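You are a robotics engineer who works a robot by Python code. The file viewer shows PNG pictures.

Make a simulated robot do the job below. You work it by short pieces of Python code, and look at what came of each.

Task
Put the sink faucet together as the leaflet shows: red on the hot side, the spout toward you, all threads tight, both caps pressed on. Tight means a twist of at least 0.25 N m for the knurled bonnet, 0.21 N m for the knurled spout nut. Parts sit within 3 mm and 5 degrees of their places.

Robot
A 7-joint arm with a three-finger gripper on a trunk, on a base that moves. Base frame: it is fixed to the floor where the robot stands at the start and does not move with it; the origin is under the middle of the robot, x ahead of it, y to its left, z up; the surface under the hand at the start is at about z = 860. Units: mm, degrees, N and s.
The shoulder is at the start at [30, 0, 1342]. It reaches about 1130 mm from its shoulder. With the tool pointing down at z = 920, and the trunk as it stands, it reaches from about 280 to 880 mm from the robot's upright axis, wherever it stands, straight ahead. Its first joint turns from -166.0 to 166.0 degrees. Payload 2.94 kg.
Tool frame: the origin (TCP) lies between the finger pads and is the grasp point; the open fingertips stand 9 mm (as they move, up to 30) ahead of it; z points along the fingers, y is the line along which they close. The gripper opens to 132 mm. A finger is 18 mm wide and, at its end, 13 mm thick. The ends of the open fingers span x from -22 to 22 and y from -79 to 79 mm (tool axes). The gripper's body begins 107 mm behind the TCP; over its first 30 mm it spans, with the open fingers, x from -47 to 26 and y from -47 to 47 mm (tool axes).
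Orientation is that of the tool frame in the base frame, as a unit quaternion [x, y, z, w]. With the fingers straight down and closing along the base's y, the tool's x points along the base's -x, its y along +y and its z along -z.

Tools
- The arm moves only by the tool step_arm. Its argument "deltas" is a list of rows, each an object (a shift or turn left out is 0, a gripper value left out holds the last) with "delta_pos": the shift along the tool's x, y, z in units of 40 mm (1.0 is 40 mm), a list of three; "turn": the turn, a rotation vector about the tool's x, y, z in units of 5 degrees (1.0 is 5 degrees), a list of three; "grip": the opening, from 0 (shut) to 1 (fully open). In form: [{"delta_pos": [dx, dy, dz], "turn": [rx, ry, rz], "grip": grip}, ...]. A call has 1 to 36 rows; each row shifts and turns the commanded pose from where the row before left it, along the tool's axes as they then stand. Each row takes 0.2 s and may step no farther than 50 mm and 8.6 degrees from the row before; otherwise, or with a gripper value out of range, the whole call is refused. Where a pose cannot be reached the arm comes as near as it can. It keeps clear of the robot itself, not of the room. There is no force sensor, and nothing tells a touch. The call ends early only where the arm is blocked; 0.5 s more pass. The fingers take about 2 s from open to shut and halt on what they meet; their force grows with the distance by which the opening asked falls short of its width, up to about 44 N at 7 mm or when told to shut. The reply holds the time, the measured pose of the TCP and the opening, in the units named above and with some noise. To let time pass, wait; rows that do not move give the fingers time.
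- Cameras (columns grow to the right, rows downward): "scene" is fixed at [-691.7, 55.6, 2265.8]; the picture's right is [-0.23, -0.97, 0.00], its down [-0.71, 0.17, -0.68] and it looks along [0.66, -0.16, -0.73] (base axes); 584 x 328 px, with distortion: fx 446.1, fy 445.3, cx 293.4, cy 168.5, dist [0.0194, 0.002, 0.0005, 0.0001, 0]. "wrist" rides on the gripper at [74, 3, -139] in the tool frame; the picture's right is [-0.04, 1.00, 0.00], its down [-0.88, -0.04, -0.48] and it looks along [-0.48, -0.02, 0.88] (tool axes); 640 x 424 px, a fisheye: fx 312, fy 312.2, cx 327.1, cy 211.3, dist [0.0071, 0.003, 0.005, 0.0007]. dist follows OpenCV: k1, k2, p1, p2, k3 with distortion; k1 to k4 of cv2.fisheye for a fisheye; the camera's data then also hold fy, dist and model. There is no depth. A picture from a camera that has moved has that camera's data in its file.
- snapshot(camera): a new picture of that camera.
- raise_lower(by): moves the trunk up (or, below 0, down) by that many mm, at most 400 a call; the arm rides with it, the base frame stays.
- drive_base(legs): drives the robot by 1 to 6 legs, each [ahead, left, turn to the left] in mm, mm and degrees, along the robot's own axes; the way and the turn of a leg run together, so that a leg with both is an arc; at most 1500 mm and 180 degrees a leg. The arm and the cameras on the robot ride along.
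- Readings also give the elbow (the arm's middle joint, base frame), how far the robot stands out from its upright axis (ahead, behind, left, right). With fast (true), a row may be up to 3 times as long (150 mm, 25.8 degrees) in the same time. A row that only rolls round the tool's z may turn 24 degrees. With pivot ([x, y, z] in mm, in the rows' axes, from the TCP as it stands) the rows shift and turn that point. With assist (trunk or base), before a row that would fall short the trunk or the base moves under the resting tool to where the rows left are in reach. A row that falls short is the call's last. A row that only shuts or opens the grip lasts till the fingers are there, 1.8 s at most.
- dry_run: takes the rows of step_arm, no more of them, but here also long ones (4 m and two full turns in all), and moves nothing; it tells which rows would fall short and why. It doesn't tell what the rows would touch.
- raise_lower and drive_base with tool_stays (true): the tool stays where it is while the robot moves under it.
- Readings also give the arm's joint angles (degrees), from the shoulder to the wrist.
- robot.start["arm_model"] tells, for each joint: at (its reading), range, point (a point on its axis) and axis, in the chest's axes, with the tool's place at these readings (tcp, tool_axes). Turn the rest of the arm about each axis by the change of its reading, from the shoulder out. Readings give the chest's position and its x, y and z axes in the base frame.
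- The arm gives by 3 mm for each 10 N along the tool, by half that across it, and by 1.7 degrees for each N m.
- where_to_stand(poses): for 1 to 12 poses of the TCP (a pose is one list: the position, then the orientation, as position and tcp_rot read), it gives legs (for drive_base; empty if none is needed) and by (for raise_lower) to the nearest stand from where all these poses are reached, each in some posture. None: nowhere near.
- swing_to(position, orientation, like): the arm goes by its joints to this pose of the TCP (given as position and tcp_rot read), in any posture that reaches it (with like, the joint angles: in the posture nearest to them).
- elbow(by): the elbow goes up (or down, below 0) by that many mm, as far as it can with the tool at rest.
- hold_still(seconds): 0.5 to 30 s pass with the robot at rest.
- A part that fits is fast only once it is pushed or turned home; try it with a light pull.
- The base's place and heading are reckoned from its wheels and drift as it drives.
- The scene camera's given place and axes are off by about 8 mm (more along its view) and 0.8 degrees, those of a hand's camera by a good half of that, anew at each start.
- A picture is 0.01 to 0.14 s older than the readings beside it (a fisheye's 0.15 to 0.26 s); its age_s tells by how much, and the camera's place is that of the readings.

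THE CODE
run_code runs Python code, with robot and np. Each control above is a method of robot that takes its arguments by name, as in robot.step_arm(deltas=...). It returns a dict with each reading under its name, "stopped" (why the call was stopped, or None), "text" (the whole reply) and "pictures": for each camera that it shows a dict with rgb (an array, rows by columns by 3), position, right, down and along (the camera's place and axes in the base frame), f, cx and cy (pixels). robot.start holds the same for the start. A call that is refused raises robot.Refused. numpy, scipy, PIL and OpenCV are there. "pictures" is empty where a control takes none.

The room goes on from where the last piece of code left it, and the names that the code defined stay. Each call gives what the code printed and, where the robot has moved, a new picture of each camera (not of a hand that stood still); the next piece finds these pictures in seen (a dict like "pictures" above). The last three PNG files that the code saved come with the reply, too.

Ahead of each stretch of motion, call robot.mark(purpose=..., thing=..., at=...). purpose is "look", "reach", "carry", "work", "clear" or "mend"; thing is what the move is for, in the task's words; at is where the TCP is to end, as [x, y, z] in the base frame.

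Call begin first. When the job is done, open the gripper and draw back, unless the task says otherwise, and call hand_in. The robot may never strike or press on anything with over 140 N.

Request:
begin()

```text
The code runs in /workdir/runs/start0.
t: 0.0
position: [371.7, -377.7, 1237.8]
tcp_rot: [0.0, 1.0, 0.001, 0.0]
width: 132.1
joint angles: [47.9, 3.3, 26.7, 99.4, 0.1, 50.5, -47.9]
elbow: [140.5, -118.7, 1739.4]
trunk travel left (down, up): [-406.0, 134.0]
robot x, y, heading: [-1.6, 0.2, 0.1]
stands out: [438.0, 270.0, 270.0, 466.0]
chest position: [3.4, -2.2, 1340.6]
chest axes: [[1.0, 0.0, -0.0028], [0.0, 1.0, 0.0017], [0.0028, -0.0017, 1.0]]
at 0 s; pictures: scene, wrist
```

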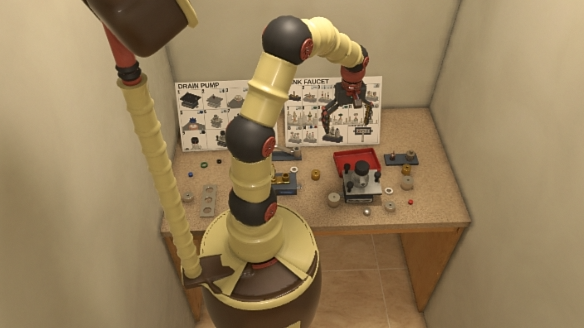

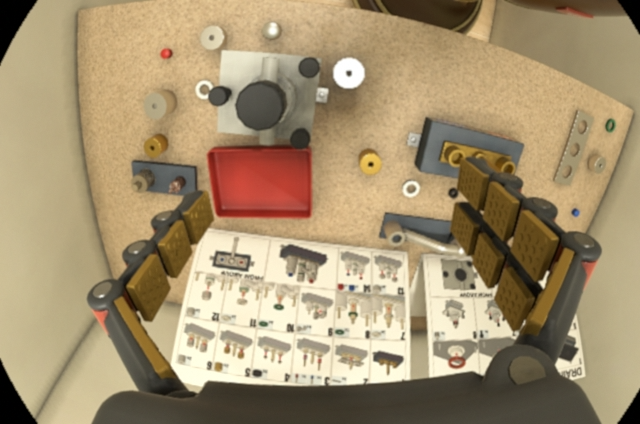

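```python
import numpy as np, cv2
from PIL import Image
s=robot.start
print({k:v for k,v in s.items() if k not in('pictures','text')})
for k,p in s['pictures'].items():
    print(k,{a:b for a,b in p.items() if a!='rgb'})
def save(img,name,scale=2,crop=None,rot=False):
    if crop is not None:
        x0,y0,x1,y1=crop; img=img[y0:y1,x0:x1]
    im=Image.fromarray(img).resize((int(img.shape[1]*scale),int(img.shape[0]*scale)),Image.BICUBIC)
    if rot: im=im.rotate(180)
    im.save(name)
save(s['pictures']['scene']['rgb'],'a.png',5,(160,60,480,240))
save(s['pictures']['wrist']['rgb'],'b.png',2.5,rot=True)
save(s['pictures']['wrist']['rgb'],'c.png',6,(160,220,430,400),rot=True)
```

```text
{'stopped': None, 't': 0.0, 'position': [371.7, -377.7, 1237.8], 'tcp_rot': [0.0, 1.0, 0.001, 0.0], 'width': 132.1, 'joint angles': [47.9, 3.3, 26.7, 99.4, 0.1, 50.5, -47.9], 'elbow': [140.5, -118.7, 1739.4], 'trunk travel left (down, up)': [-406.0, 134.0], 'robot x, y, heading': [-1.6, 0.2, 0.1], 'stands out': [438.0, 270.0, 270.0, 466.0], 'chest position': [3.4, -2.2, 1340.6], 'chest axes': [[1.0, 0.0, -0.0028], [0.0, 1.0, 0.0017], [0.0028, -0.0017, 1.0]], 'arm_model': {'at': [47.89, 3.3, 26.67, 99.44, 0.06, 50.5, -47.93], 'range': [[-164.0, 164.0], [-84.0, 118.0], [-26.0, 95.0], [2.0, 147.0], [-164.0, 164.0], [-115.0, 115.0], [-172.0, 172.0]], 'point': [[26.7, 1.9, -176.9], [26.2, 2.2, 1.1], [34.2, -7.0, 224.4], [132.8, -116.2, 397.8], [219.1, -211.6, 346.5], [365.0, -372.8, 168.9], [365.3, -373.0, 98.9]], 'axis': [[0.0028, -0.0017, -1.0], [0.7418, 0.6706, 0.001], [0.7418, 0.6706, 0.001], [0.7418, 0.6706, 0.001], [0.5199, -0.5742, -0.6324], [0.7423, 0.6701, 0.0018], [0.0045, -0.0024, -1.0]], 'slides': [False, False, False, False, False, False, False], 'tcp': [366.2, -373.5, -99.0], 'tool_axes':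 [[-1.0, -0.0001, -0.0045], [-0.0001, 1.0, -0.0024], [0.0045, -0.0024, -1.0]]}}
scene {'position': array([-691.7,   55.6, 2265.8]), 'right': array([-0.2286, -0.9735,  0.    ]), 'down': array([-0.715 ,  0.1679, -0.6787]), 'along': array([ 0.6607, -0.1552, -0.7345]), 'f': 446.1, 'cx': 293.4, 'cy': 168.5, 'fy': 445.3, 'dist': array([0.0194, 0.002 , 0.0005, 0.0001, 0.    ]), 'model': 'radial', 'age_s': 0.037}
wrist {'position': array([ 300.4, -375.6, 1377. ]), 'right': array([4.390e-02, 9.991e-01, 3.000e-04]), 'down': array([ 0.8794, -0.0387,  0.4745]), 'along': array([ 0.4741, -0.0205, -0.8803]), 'f': 312.0, 'cx': 327.1, 'cy': 211.3, 'fy': 312.2, 'dist': array([0.0071, 0.003 , 0.005 , 0.0007]), 'model': 'fisheye', 'age_s': 0.194}
at 0 s; pictures: a.png, b.png, c.png
```

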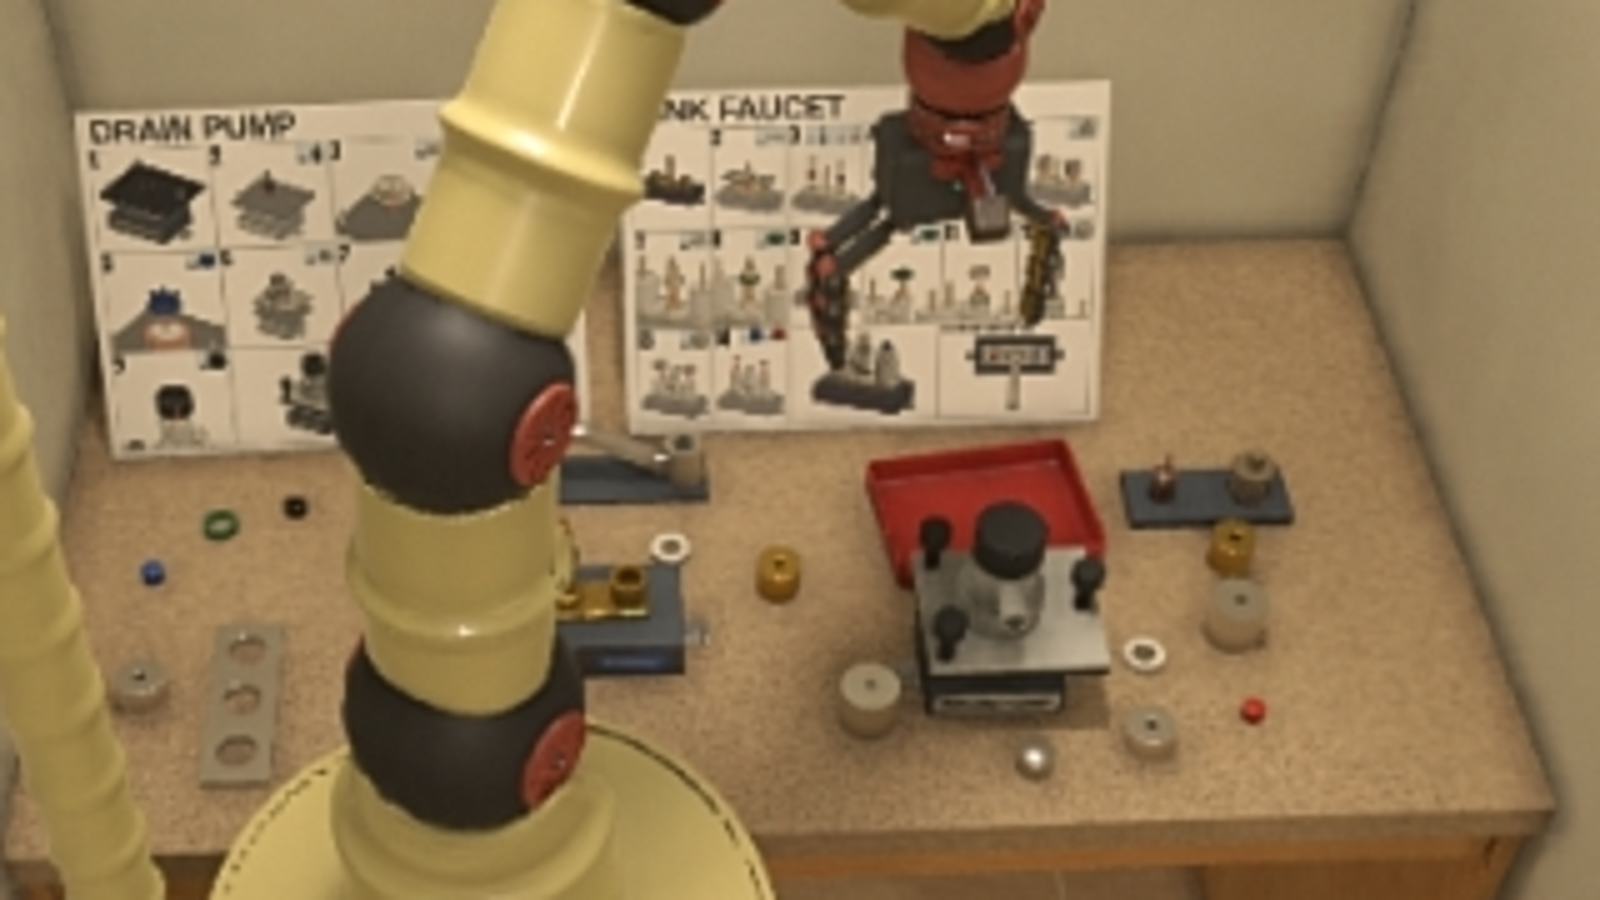

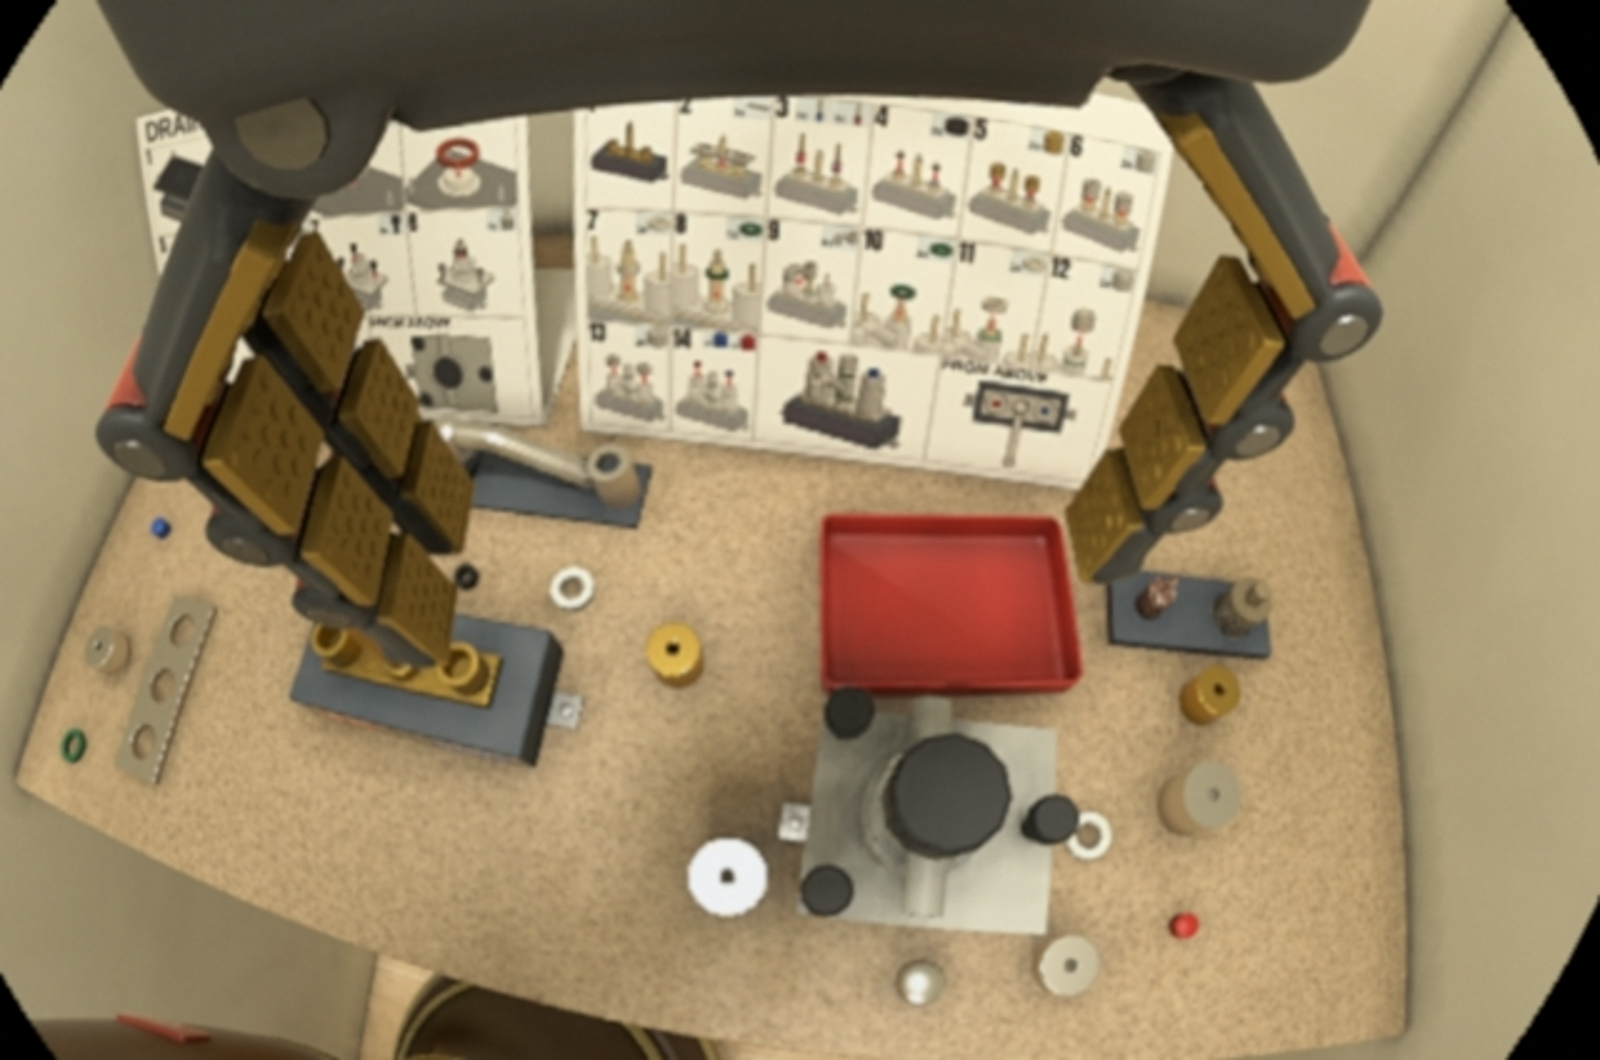

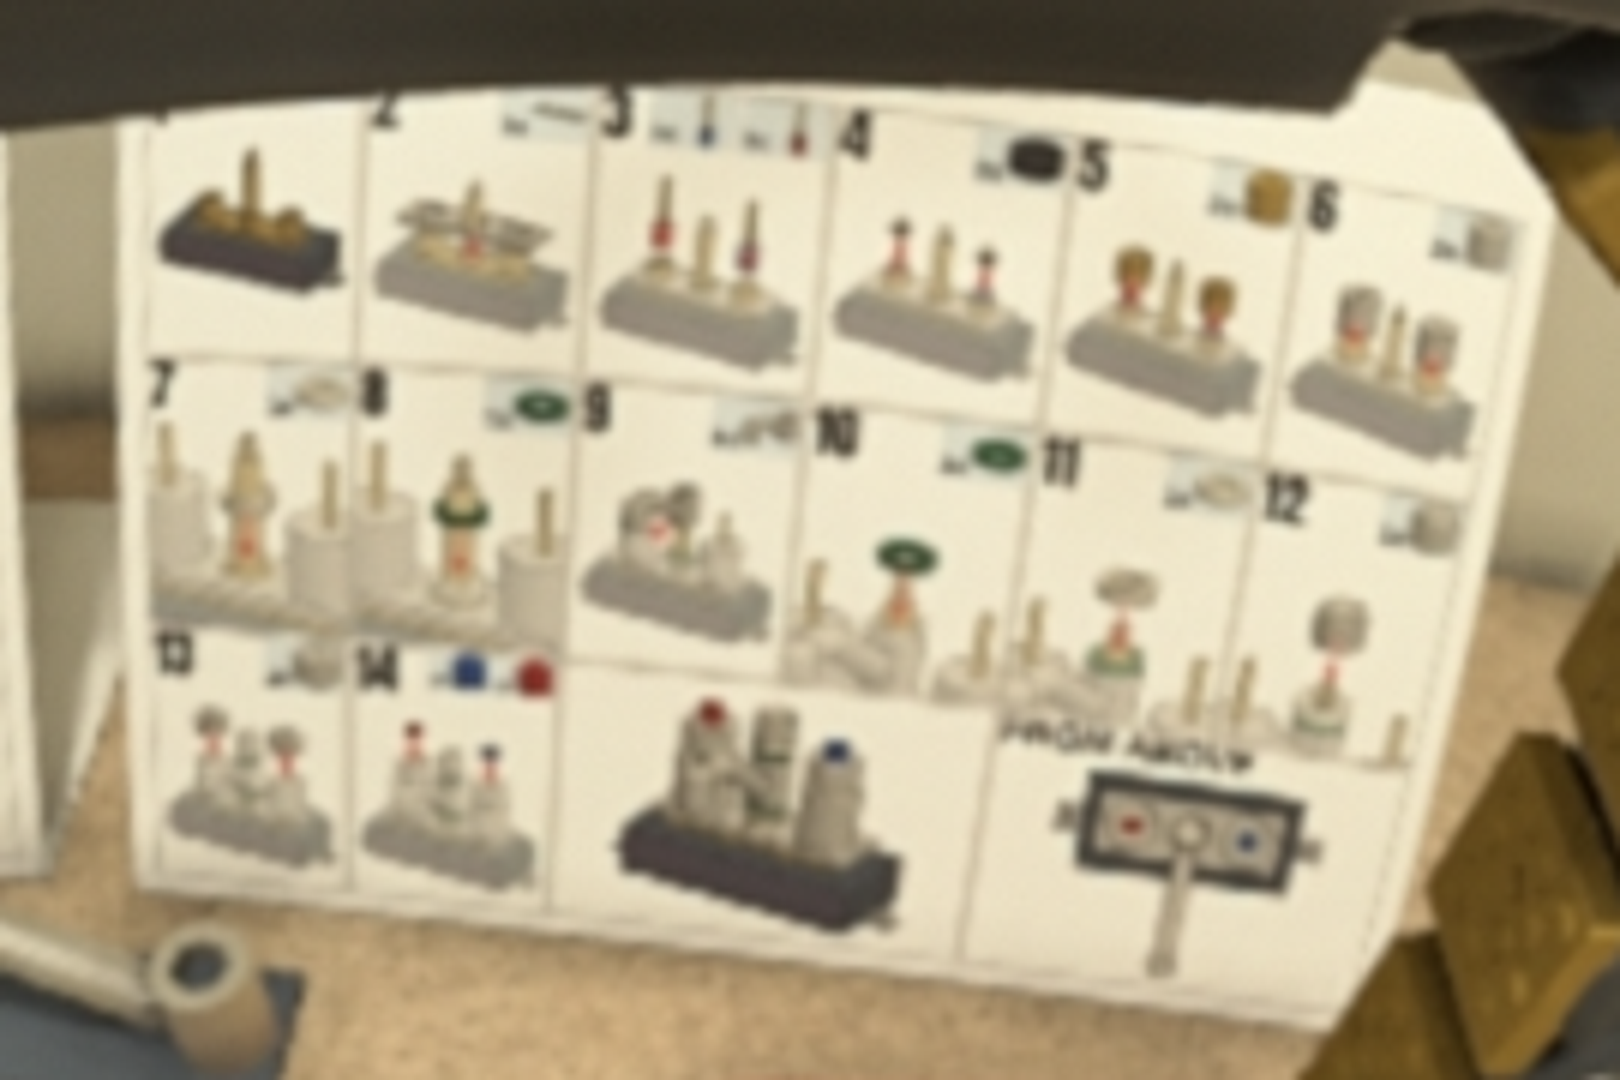

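```python
from scipy.spatial.transform import Rotation as Rot
import pickle, time
def project(p,P):
    P=np.asarray(P,float); d=P-np.asarray(p['position'])
    X=d@np.asarray(p['right']);Y=d@np.asarray(p['down']);Z=d@np.asarray(p['along'])
    k=p['dist']
    if p['model']=='fisheye':
        r=np.hypot(X,Y); th=np.arctan2(r,Z)
        td=th*(1+k[0]*th**2+k[1]*th**4+k[2]*th**6+k[3]*th**8)
        sc=td/np.maximum(r,1e-9)
        return np.stack([p['cx']+p['f']*X*sc,p['cy']+p['fy']*Y*sc],-1)
    x=X/Z;y=Y/Z;r2=x*x+y*y
    rad=1+k[0]*r2+k[1]*r2**2+k[4]*r2**3
    xd=x*rad+2*k[2]*x*y+k[3]*(r2+2*x*x); yd=y*rad+k[2]*(r2+2*y*y)+2*k[3]*x*y
    return np.stack([p['cx']+p['f']*xd,p['cy']+p['fy']*yd],-1)
def ray(p,uv):
    uv=np.asarray(uv,float)
    x=(uv[...,0]-p['cx'])/p['f'];y=(uv[...,1]-p['cy'])/p['fy'];k=p['dist']
    if p['model']=='fisheye':
        td=np.hypot(x,y);th=td.copy()
        for i in range(12): th=td/(1+k[0]*th**2+k[1]*th**4+k[2]*th**6+k[3]*th**8)
        s_=np.sin(th)/np.maximum(td,1e-9)
        v=np.stack([x*s_,y*s_,np.cos(th)],-1)
    else:
        xu,yu=x.copy(),y.copy()
        for i in range(10):
            r2=xu*xu+yu*yu;rad=1+k[0]*r2+k[1]*r2**2+k[4]*r2**3
            xu,yu=(x-2*k[2]*xu*yu-k[3]*(r2+2*xu*xu))/rad,(y-k[2]*(r2+2*yu*yu)-2*k[3]*xu*yu)/rad
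        v=np.stack([xu,yu,np.ones_like(xu)],-1)
    M=np.stack([p['right'],p['down'],p['along']])
    v=v@M
    return v/np.linalg.norm(v,axis=-1,keepdims=True)
def onz(p,uv,z):
    v=ray(p,uv);o=np.asarray(p['position'])
    return o+v*((z-o[2])/v[...,2])[...,None]
def topmap(p,z,xr,yr,res=0.5,grid=50,name=None):
    xs=np.arange(xr[1],xr[0],-res);ys=np.arange(yr[1],yr[0],-res)
    XX,YY=np.meshgrid(xs,ys,indexing='ij')
    uv=project(p,np.stack([XX,YY,np.full_like(XX,z)],-1)).astype(np.float32)
    img=cv2.remap(p['rgb'],uv[...,0],uv[...,1],cv2.INTER_CUBIC)
    if grid:
        for x in np.arange(np.ceil(xr[0]/grid)*grid,xr[1],grid):
            r=int(round((xr[1]-x)/res)); cv2.putText(img,str(int(x)),(2,r+4),0,0.45,(0,0,255),1,cv2.LINE_AA)
            for y in np.arange(np.ceil(yr[0]/grid)*grid,yr[1],grid):
                c=int(round((yr[1]-y)/res)); cv2.drawMarker(img,(c,r),(0,0,255),cv2.MARKER_CROSS,5,1)
        for y in np.arange(np.ceil(yr[0]/grid)*grid,yr[1],grid):
            c=int(round((yr[1]-y)/res)); cv2.putText(img,str(int(y)),(c-15,12),0,0.45,(0,0,255),1,cv2.LINE_AA)
    if name: Image.fromarray(img).save(name)
    return img
LOG=[]
def snap(cam='wrist',n=4):
    rs=[robot.snapshot(camera=cam) for i in range(n)]
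    p=dict(rs[-1]['pictures'][cam])
    p['rgb']=np.clip(np.mean([r['pictures'][cam]['rgb'].astype(np.float32) for r in rs],0)+0.5,0,255).astype(np.uint8)
    p['raw']=[{k:v for k,v in r.items() if k not in('pictures','text')} for r in rs]
    p['rawcam']=[{k:v for k,v in r['pictures'][cam].items() if k!='rgb'} for r in rs]
    return p
w0=snap('wrist',6); s0=snap('scene',6)
print(w0['raw']); print([ (c['position'],c['along']) for c in w0['rawcam']])
topmap(w0,860,(250,850),(-750,400),0.7,name='a.png')
topmap(s0,860,(250,850),(-750,400),0.7,name='b.png')
save(w0['rgb'],'c.png',8,(120,90,260,210),rot=True)
```

```text
[{'stopped': None, 'taken': ''}, {'stopped': None, 'taken': ''}, {'stopped': None, 'taken': ''}, {'stopped': None, 'taken': ''}, {'stopped': None, 'taken': ''}, {'stopped': None, 'taken': ''}]
[(array([ 300.4, -375.6, 1377. ]), array([ 0.4741, -0.0205, -0.8803])), (array([ 300.4, -375.6, 1377. ]), array([ 0.4741, -0.0205, -0.8803])), (array([ 300.4, -375.6, 1377. ]), array([ 0.4741, -0.0205, -0.8803])), (array([ 300.4, -375.6, 1377. ]), array([ 0.4741, -0.0205, -0.8803])), (array([ 300.4, -375.6, 1377. ]), array([ 0.4741, -0.0205, -0.8803])), (array([ 300.4, -375.6, 1377. ]), array([ 0.4741, -0.0205, -0.8803]))]
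at 0 s; pictures: a.png, b.png, c.png
```

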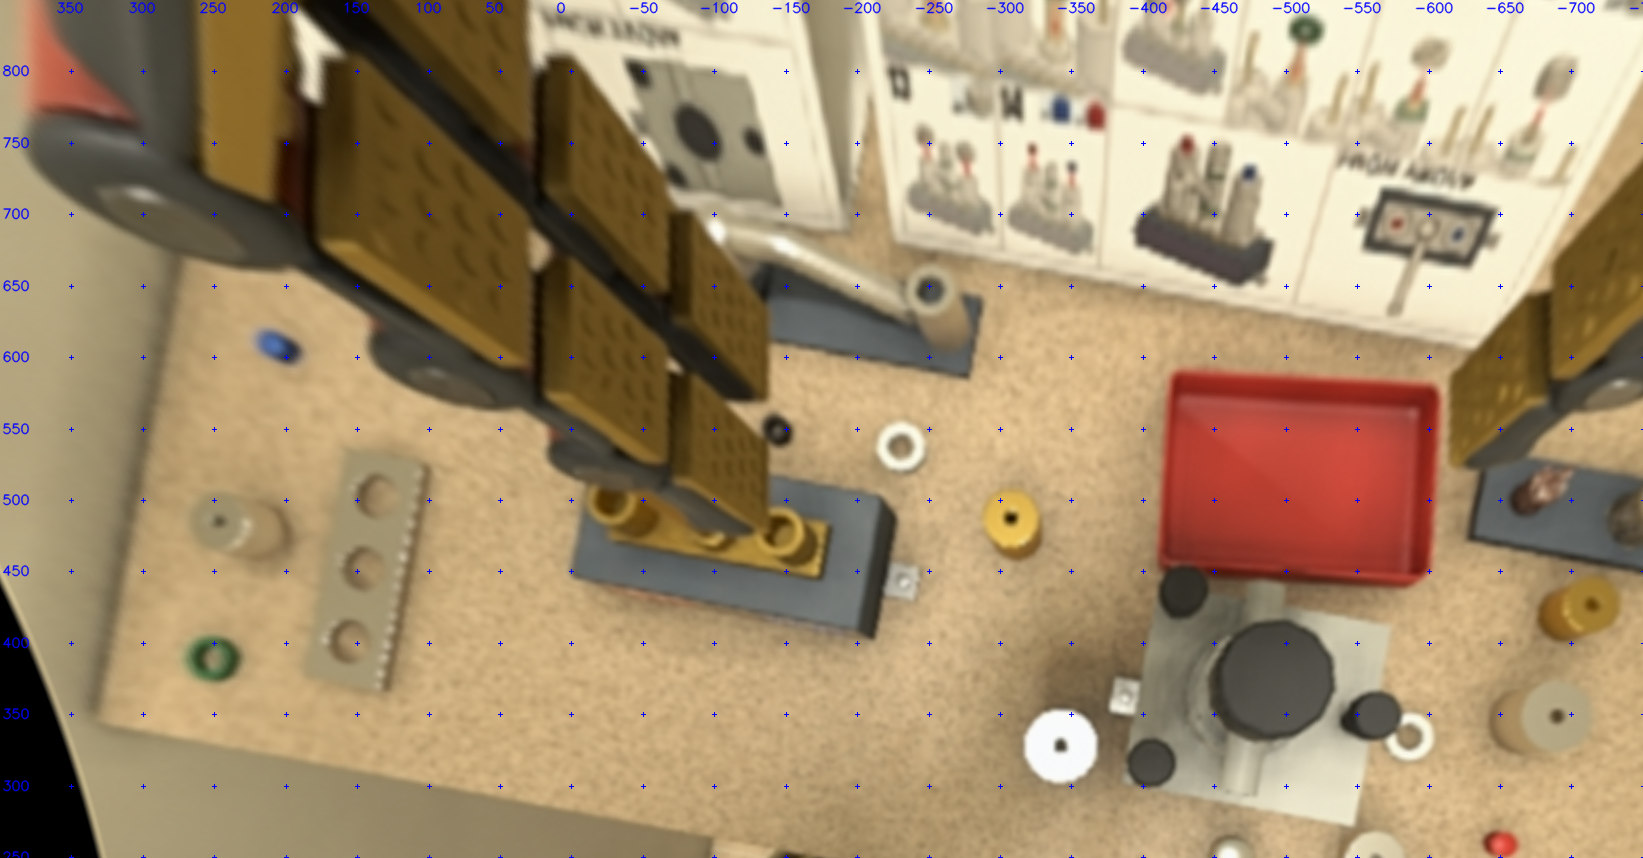

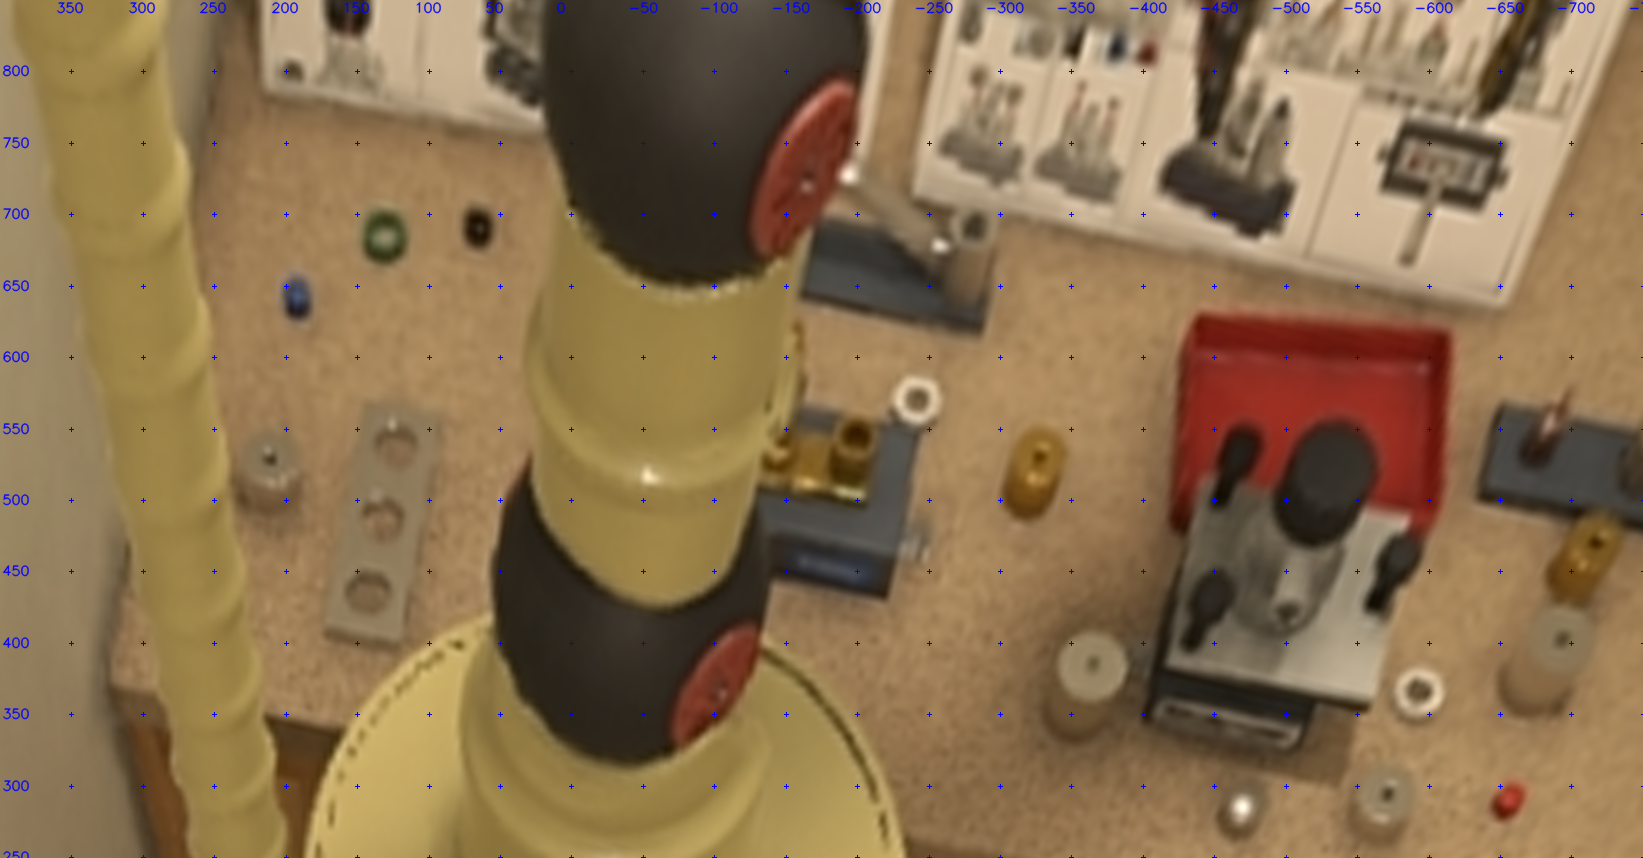

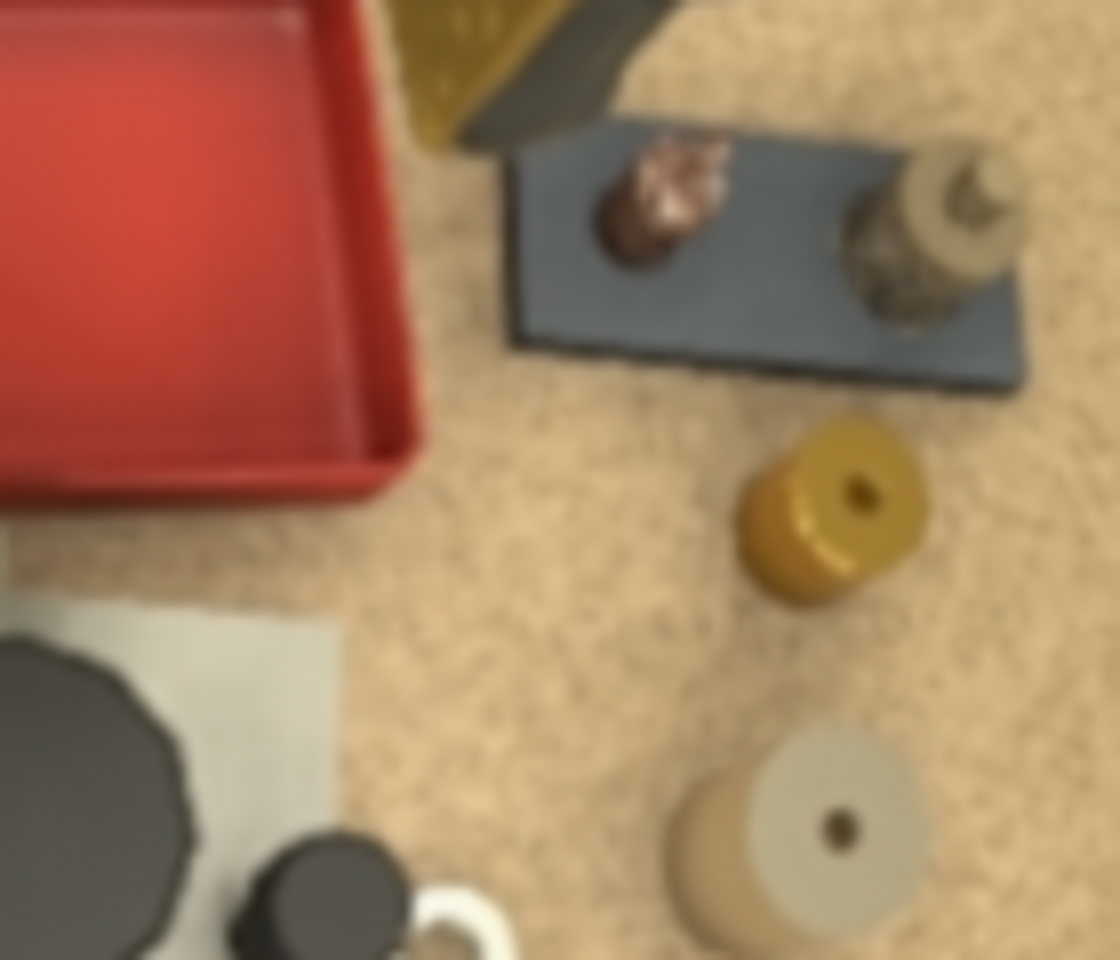

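```python
from scipy.spatial.transform import Slerp
R0=Rot.from_matrix(np.diag([-1.,1,-1]))
def ori(yaw=0,tilt=0,roll=0):
    # tilt>0: fingers lean forward (toward tool -x)
    return Rot.from_euler('z',yaw,degrees=True)*Rot.from_euler('y',-tilt,degrees=True)*Rot.from_euler('x',roll,degrees=True)*R0
ST={'p':np.array(s['position'],float),'R':Rot.from_quat(s['tcp_rot']),'g':1.0,'last':s}
def yaw_of(R):
    x=-R.as_matrix()[:,0]; return np.degrees(np.arctan2(x[1],x[0]))
def plan(wps,vmax=42,wmax=7.5,blend=30,ease=True,p0=None,Rs=None,g0=None):
    # wps: list of (pos, Rot or None, opening mm or None) -> list of (p,R,g)
    P=[ST['p'] if p0 is None else p0];RR=[ST['R'] if Rs is None else Rs];G=[ST['g'] if g0 is None else g0]
    for w in wps:
        w=list(w)+[None]*(3-len(w))
        P.append(P[-1] if w[0] is None else np.array(w[0],float));RR.append(RR[-1] if w[1] is None else w[1]);G.append(G[-1] if w[2] is None else w[2]/132.)
    L=[max(np.linalg.norm(P[i+1]-P[i])/vmax,np.degrees((RR[i].inv()*RR[i+1]).magnitude())/wmax,abs(G[i+1]-G[i])*8,1e-3) for i in range(len(P)-1)]
    T=np.r_[0,np.cumsum(L)];P=np.array(P)
    sl=Slerp(T,Rot.concatenate(RR))
    def pos(t):
        q=np.array([np.interp(t,T,P[:,k]) for k in range(3)])
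        for i in range(1,len(P)-1):
            va=(P[i]-P[i-1])/L[i-1];vb=(P[i+1]-P[i])/L[i]
            h=min(blend/max(np.linalg.norm(va),np.linalg.norm(vb),1e-6),L[i-1]/2,L[i]/2)
            if h>1e-6 and abs(t-T[i])<h:
                q=q+(vb-va)*(h-abs(t-T[i]))**2/(4*h)
        return q
    tot=T[-1]
    if ease and tot>1.0:
        n=int(np.ceil(tot+1.4)); w=np.ones(n); w[0]=0.5; w[-1]=0.3
        if n>3: w[-2]=0.75
        ts=np.cumsum(w)/w.sum()*tot
    else:
        n=int(np.ceil(tot)); ts=np.arange(1,n+1)/n*tot
    ts=np.minimum(ts,tot)
    return [(pos(t),sl(t),float(np.interp(t,T,G))) for t in ts]
def torows(path):
    p,R=ST['p'],ST['R'];rows=[]
    for q,Q,g in path:
        rows.append({'delta_pos':[float(v) for v in R.inv().apply(q-p)/40],'turn':[float(v) for v in np.degrees((R.inv()*Q).as_rotvec())/5],'grip':float(np.clip(g,0,1))})
        p,R=q,Q
    return rows
def report(r):
    ST['last']=r
    Rm=Rot.from_quat(r['tcp_rot']);e=np.array(r['position'])-ST['p']
    print('t',r['t'],'pos',r['position'],'err',e.round(1),'rot err',np.degrees((Rm*ST['R'].inv()).as_rotvec()).round(2),'yaw %.1f'%yaw_of(Rm),'w',r['width'],'stopped',r['stopped'])
def run(path,quiet=False,**kw):
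    for i in range(0,len(path),36):
        ch=path[i:i+36]
        r=robot.step_arm(deltas=torows(ch),**kw)
        ST['p'],ST['R'],ST['g']=ch[-1]
        ST['last']=r
        if r['stopped']:
            report(r); print(r['text']); raise RuntimeError('stopped')
    if not quiet: report(r)
    return r
def go(*wps,dry=False,quiet=False,**kw):
    path=plan(wps,**kw)
    if dry:
        print(len(path),robot.dry_run(deltas=torows(path[:36]))['text']); return
    return run(path,quiet=quiet)
PICS={}
def look(name,n=4,cam='wrist'):
    p=snap(cam,n); p['read']={k:v for k,v in ST['last'].items() if k not in('pictures','text')}
    p['cmd']=(ST['p'].copy(),ST['R'].as_quat(),ST['g'])
    PICS[name]=p; pickle.dump(PICS,open('pics.pkl','wb')); return p
w0['read']={k:v for k,v in s.items() if k not in('pictures','text')}; w0['cmd']=(ST['p'].copy(),ST['R'].as_quat(),1.0); PICS['w0']=w0
go(([550,-385,1065],ori(-10,30)),dry=True)
robot.mark(purpose='look',thing='sink faucet leaflet',at=[550,-385,1065])
r=go(([550,-385,1065],ori(-10,30)))
print(r['text'])
p=look('leaf',6)
save(p['rgb'],'a.png',2.8,rot=True)
```

```text
8 every row is in reach
t 2.8 pos [552.3, -383.6, 1067.7] err [2.3 1.4 2.7] rot err [ 0.03 -0.03 -0.33] yaw -10.3 w 132.1 stopped None
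t: 2.8
position: [552.3, -383.6, 1067.7]
tcp_rot: [0.087, 0.962, -0.023, 0.258]
width: 132.1
joint angles: [42.9, 9.1, 56.5, 79.7, 61.9, 17.9, -89.8]
elbow: [218.2, -172.7, 1618.8]
joints allow a turn about the tool's z of: [290.0, -110.0]
trunk travel left (down, up): [-406.0, 134.0]
robot x, y, heading: [-1.6, 0.2, 0.1]
stands out: [588.0, 270.0, 270.0, 467.0]
chest position: [4.1, -2.7, 1342.5]
chest axes: [[1.0, 0.0, -0.0036], [0.0, 1.0, 0.0018], [0.0036, -0.0018, 1.0]]
at 3 s; pictures: scene, wrist, a.png
```

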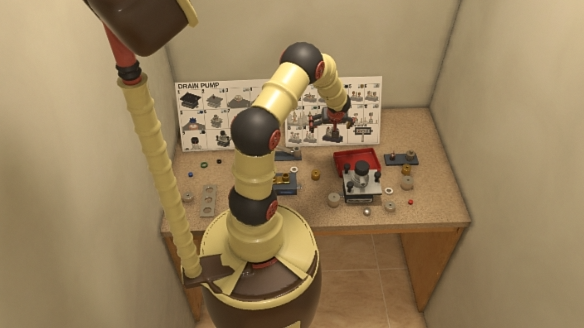

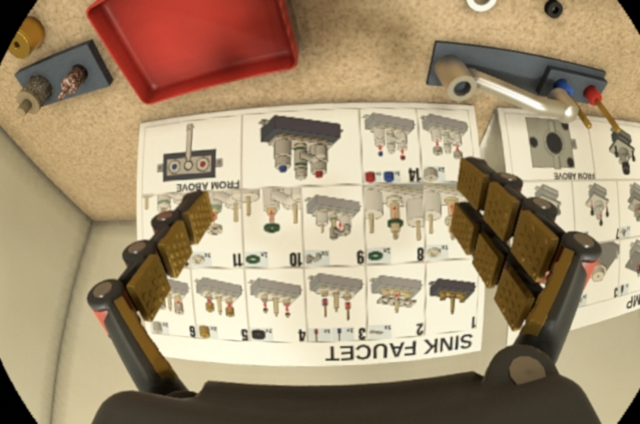

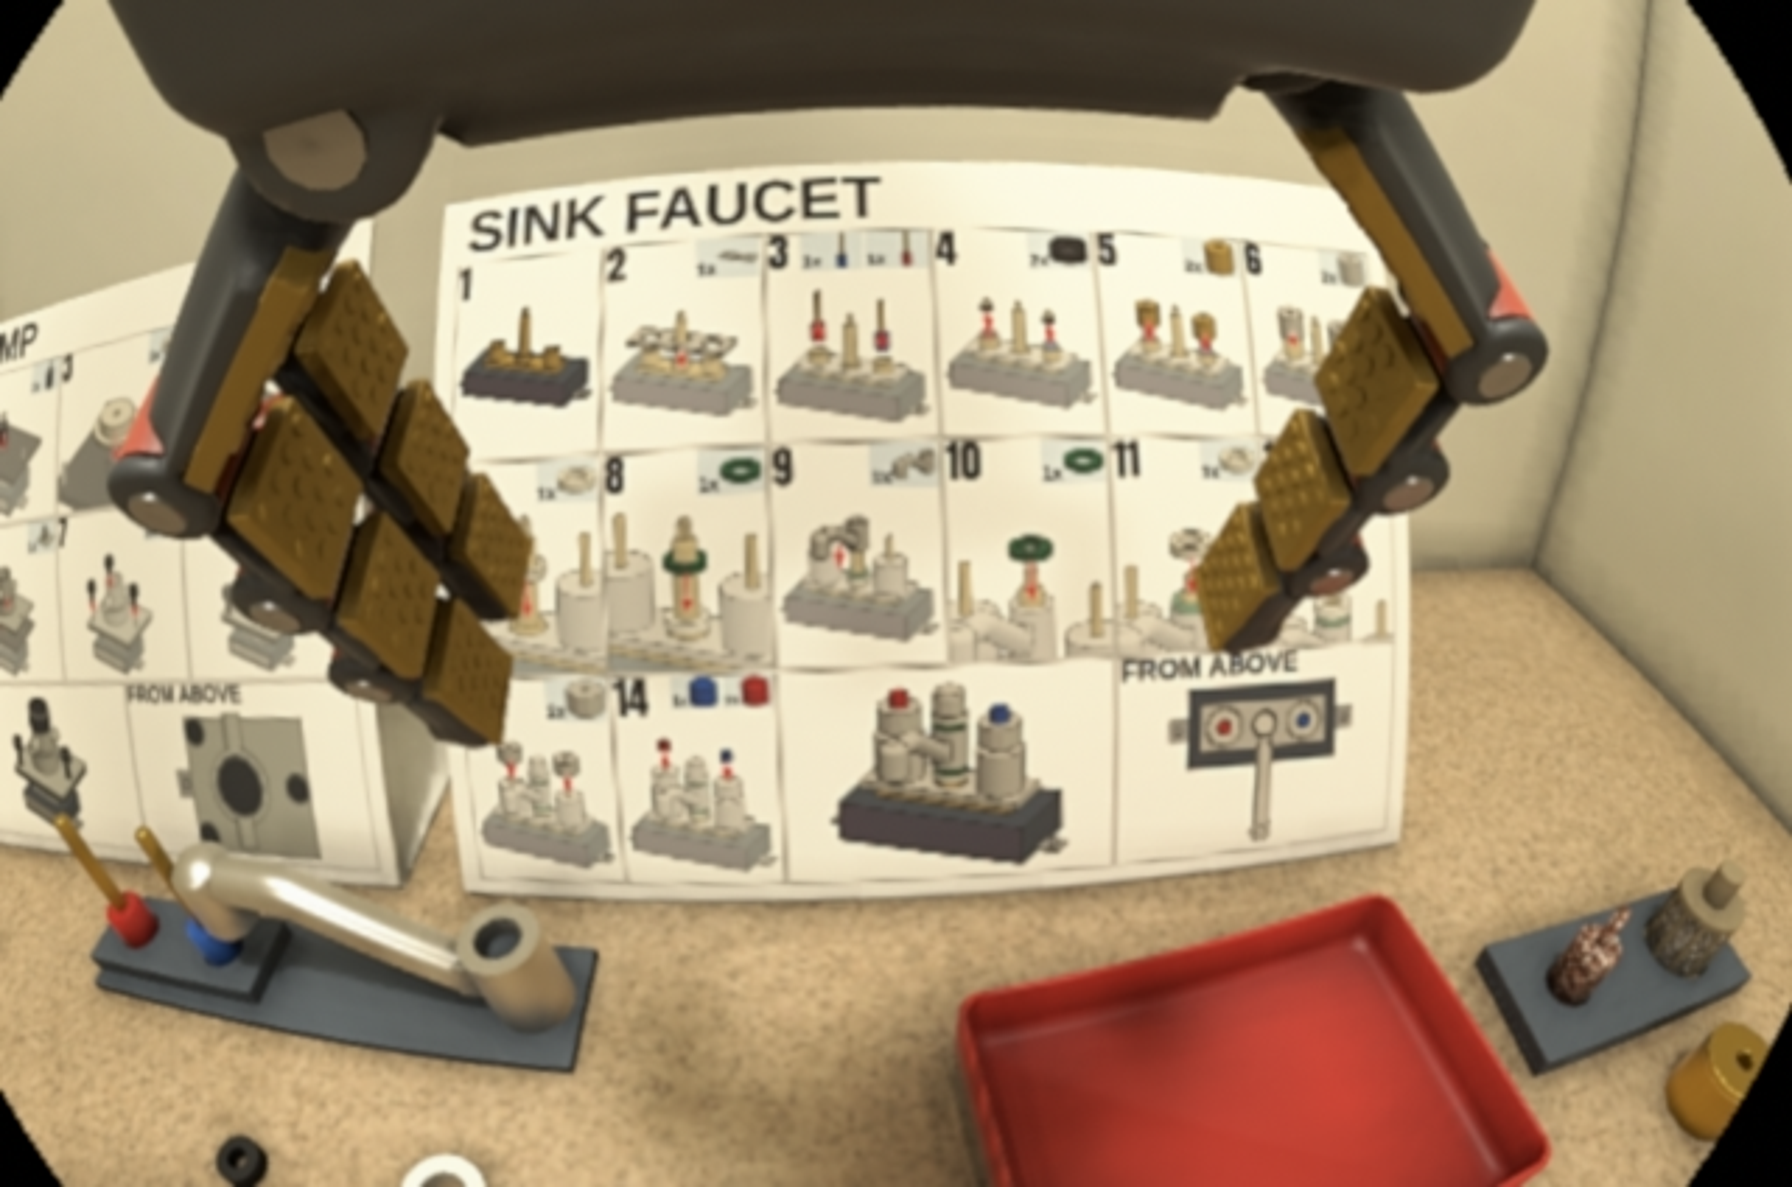

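```python
p=PICS['leaf']
save(p['rgb'],'a.png',7,(230,255,490,350),rot=True)
save(p['rgb'],'b.png',7,(200,100,480,275),rot=True)
save(p['rgb'],'c.png',8,(420,20,630,150),rot=True)
```

```text
at 3 s; pictures: a.png, b.png, c.png
```

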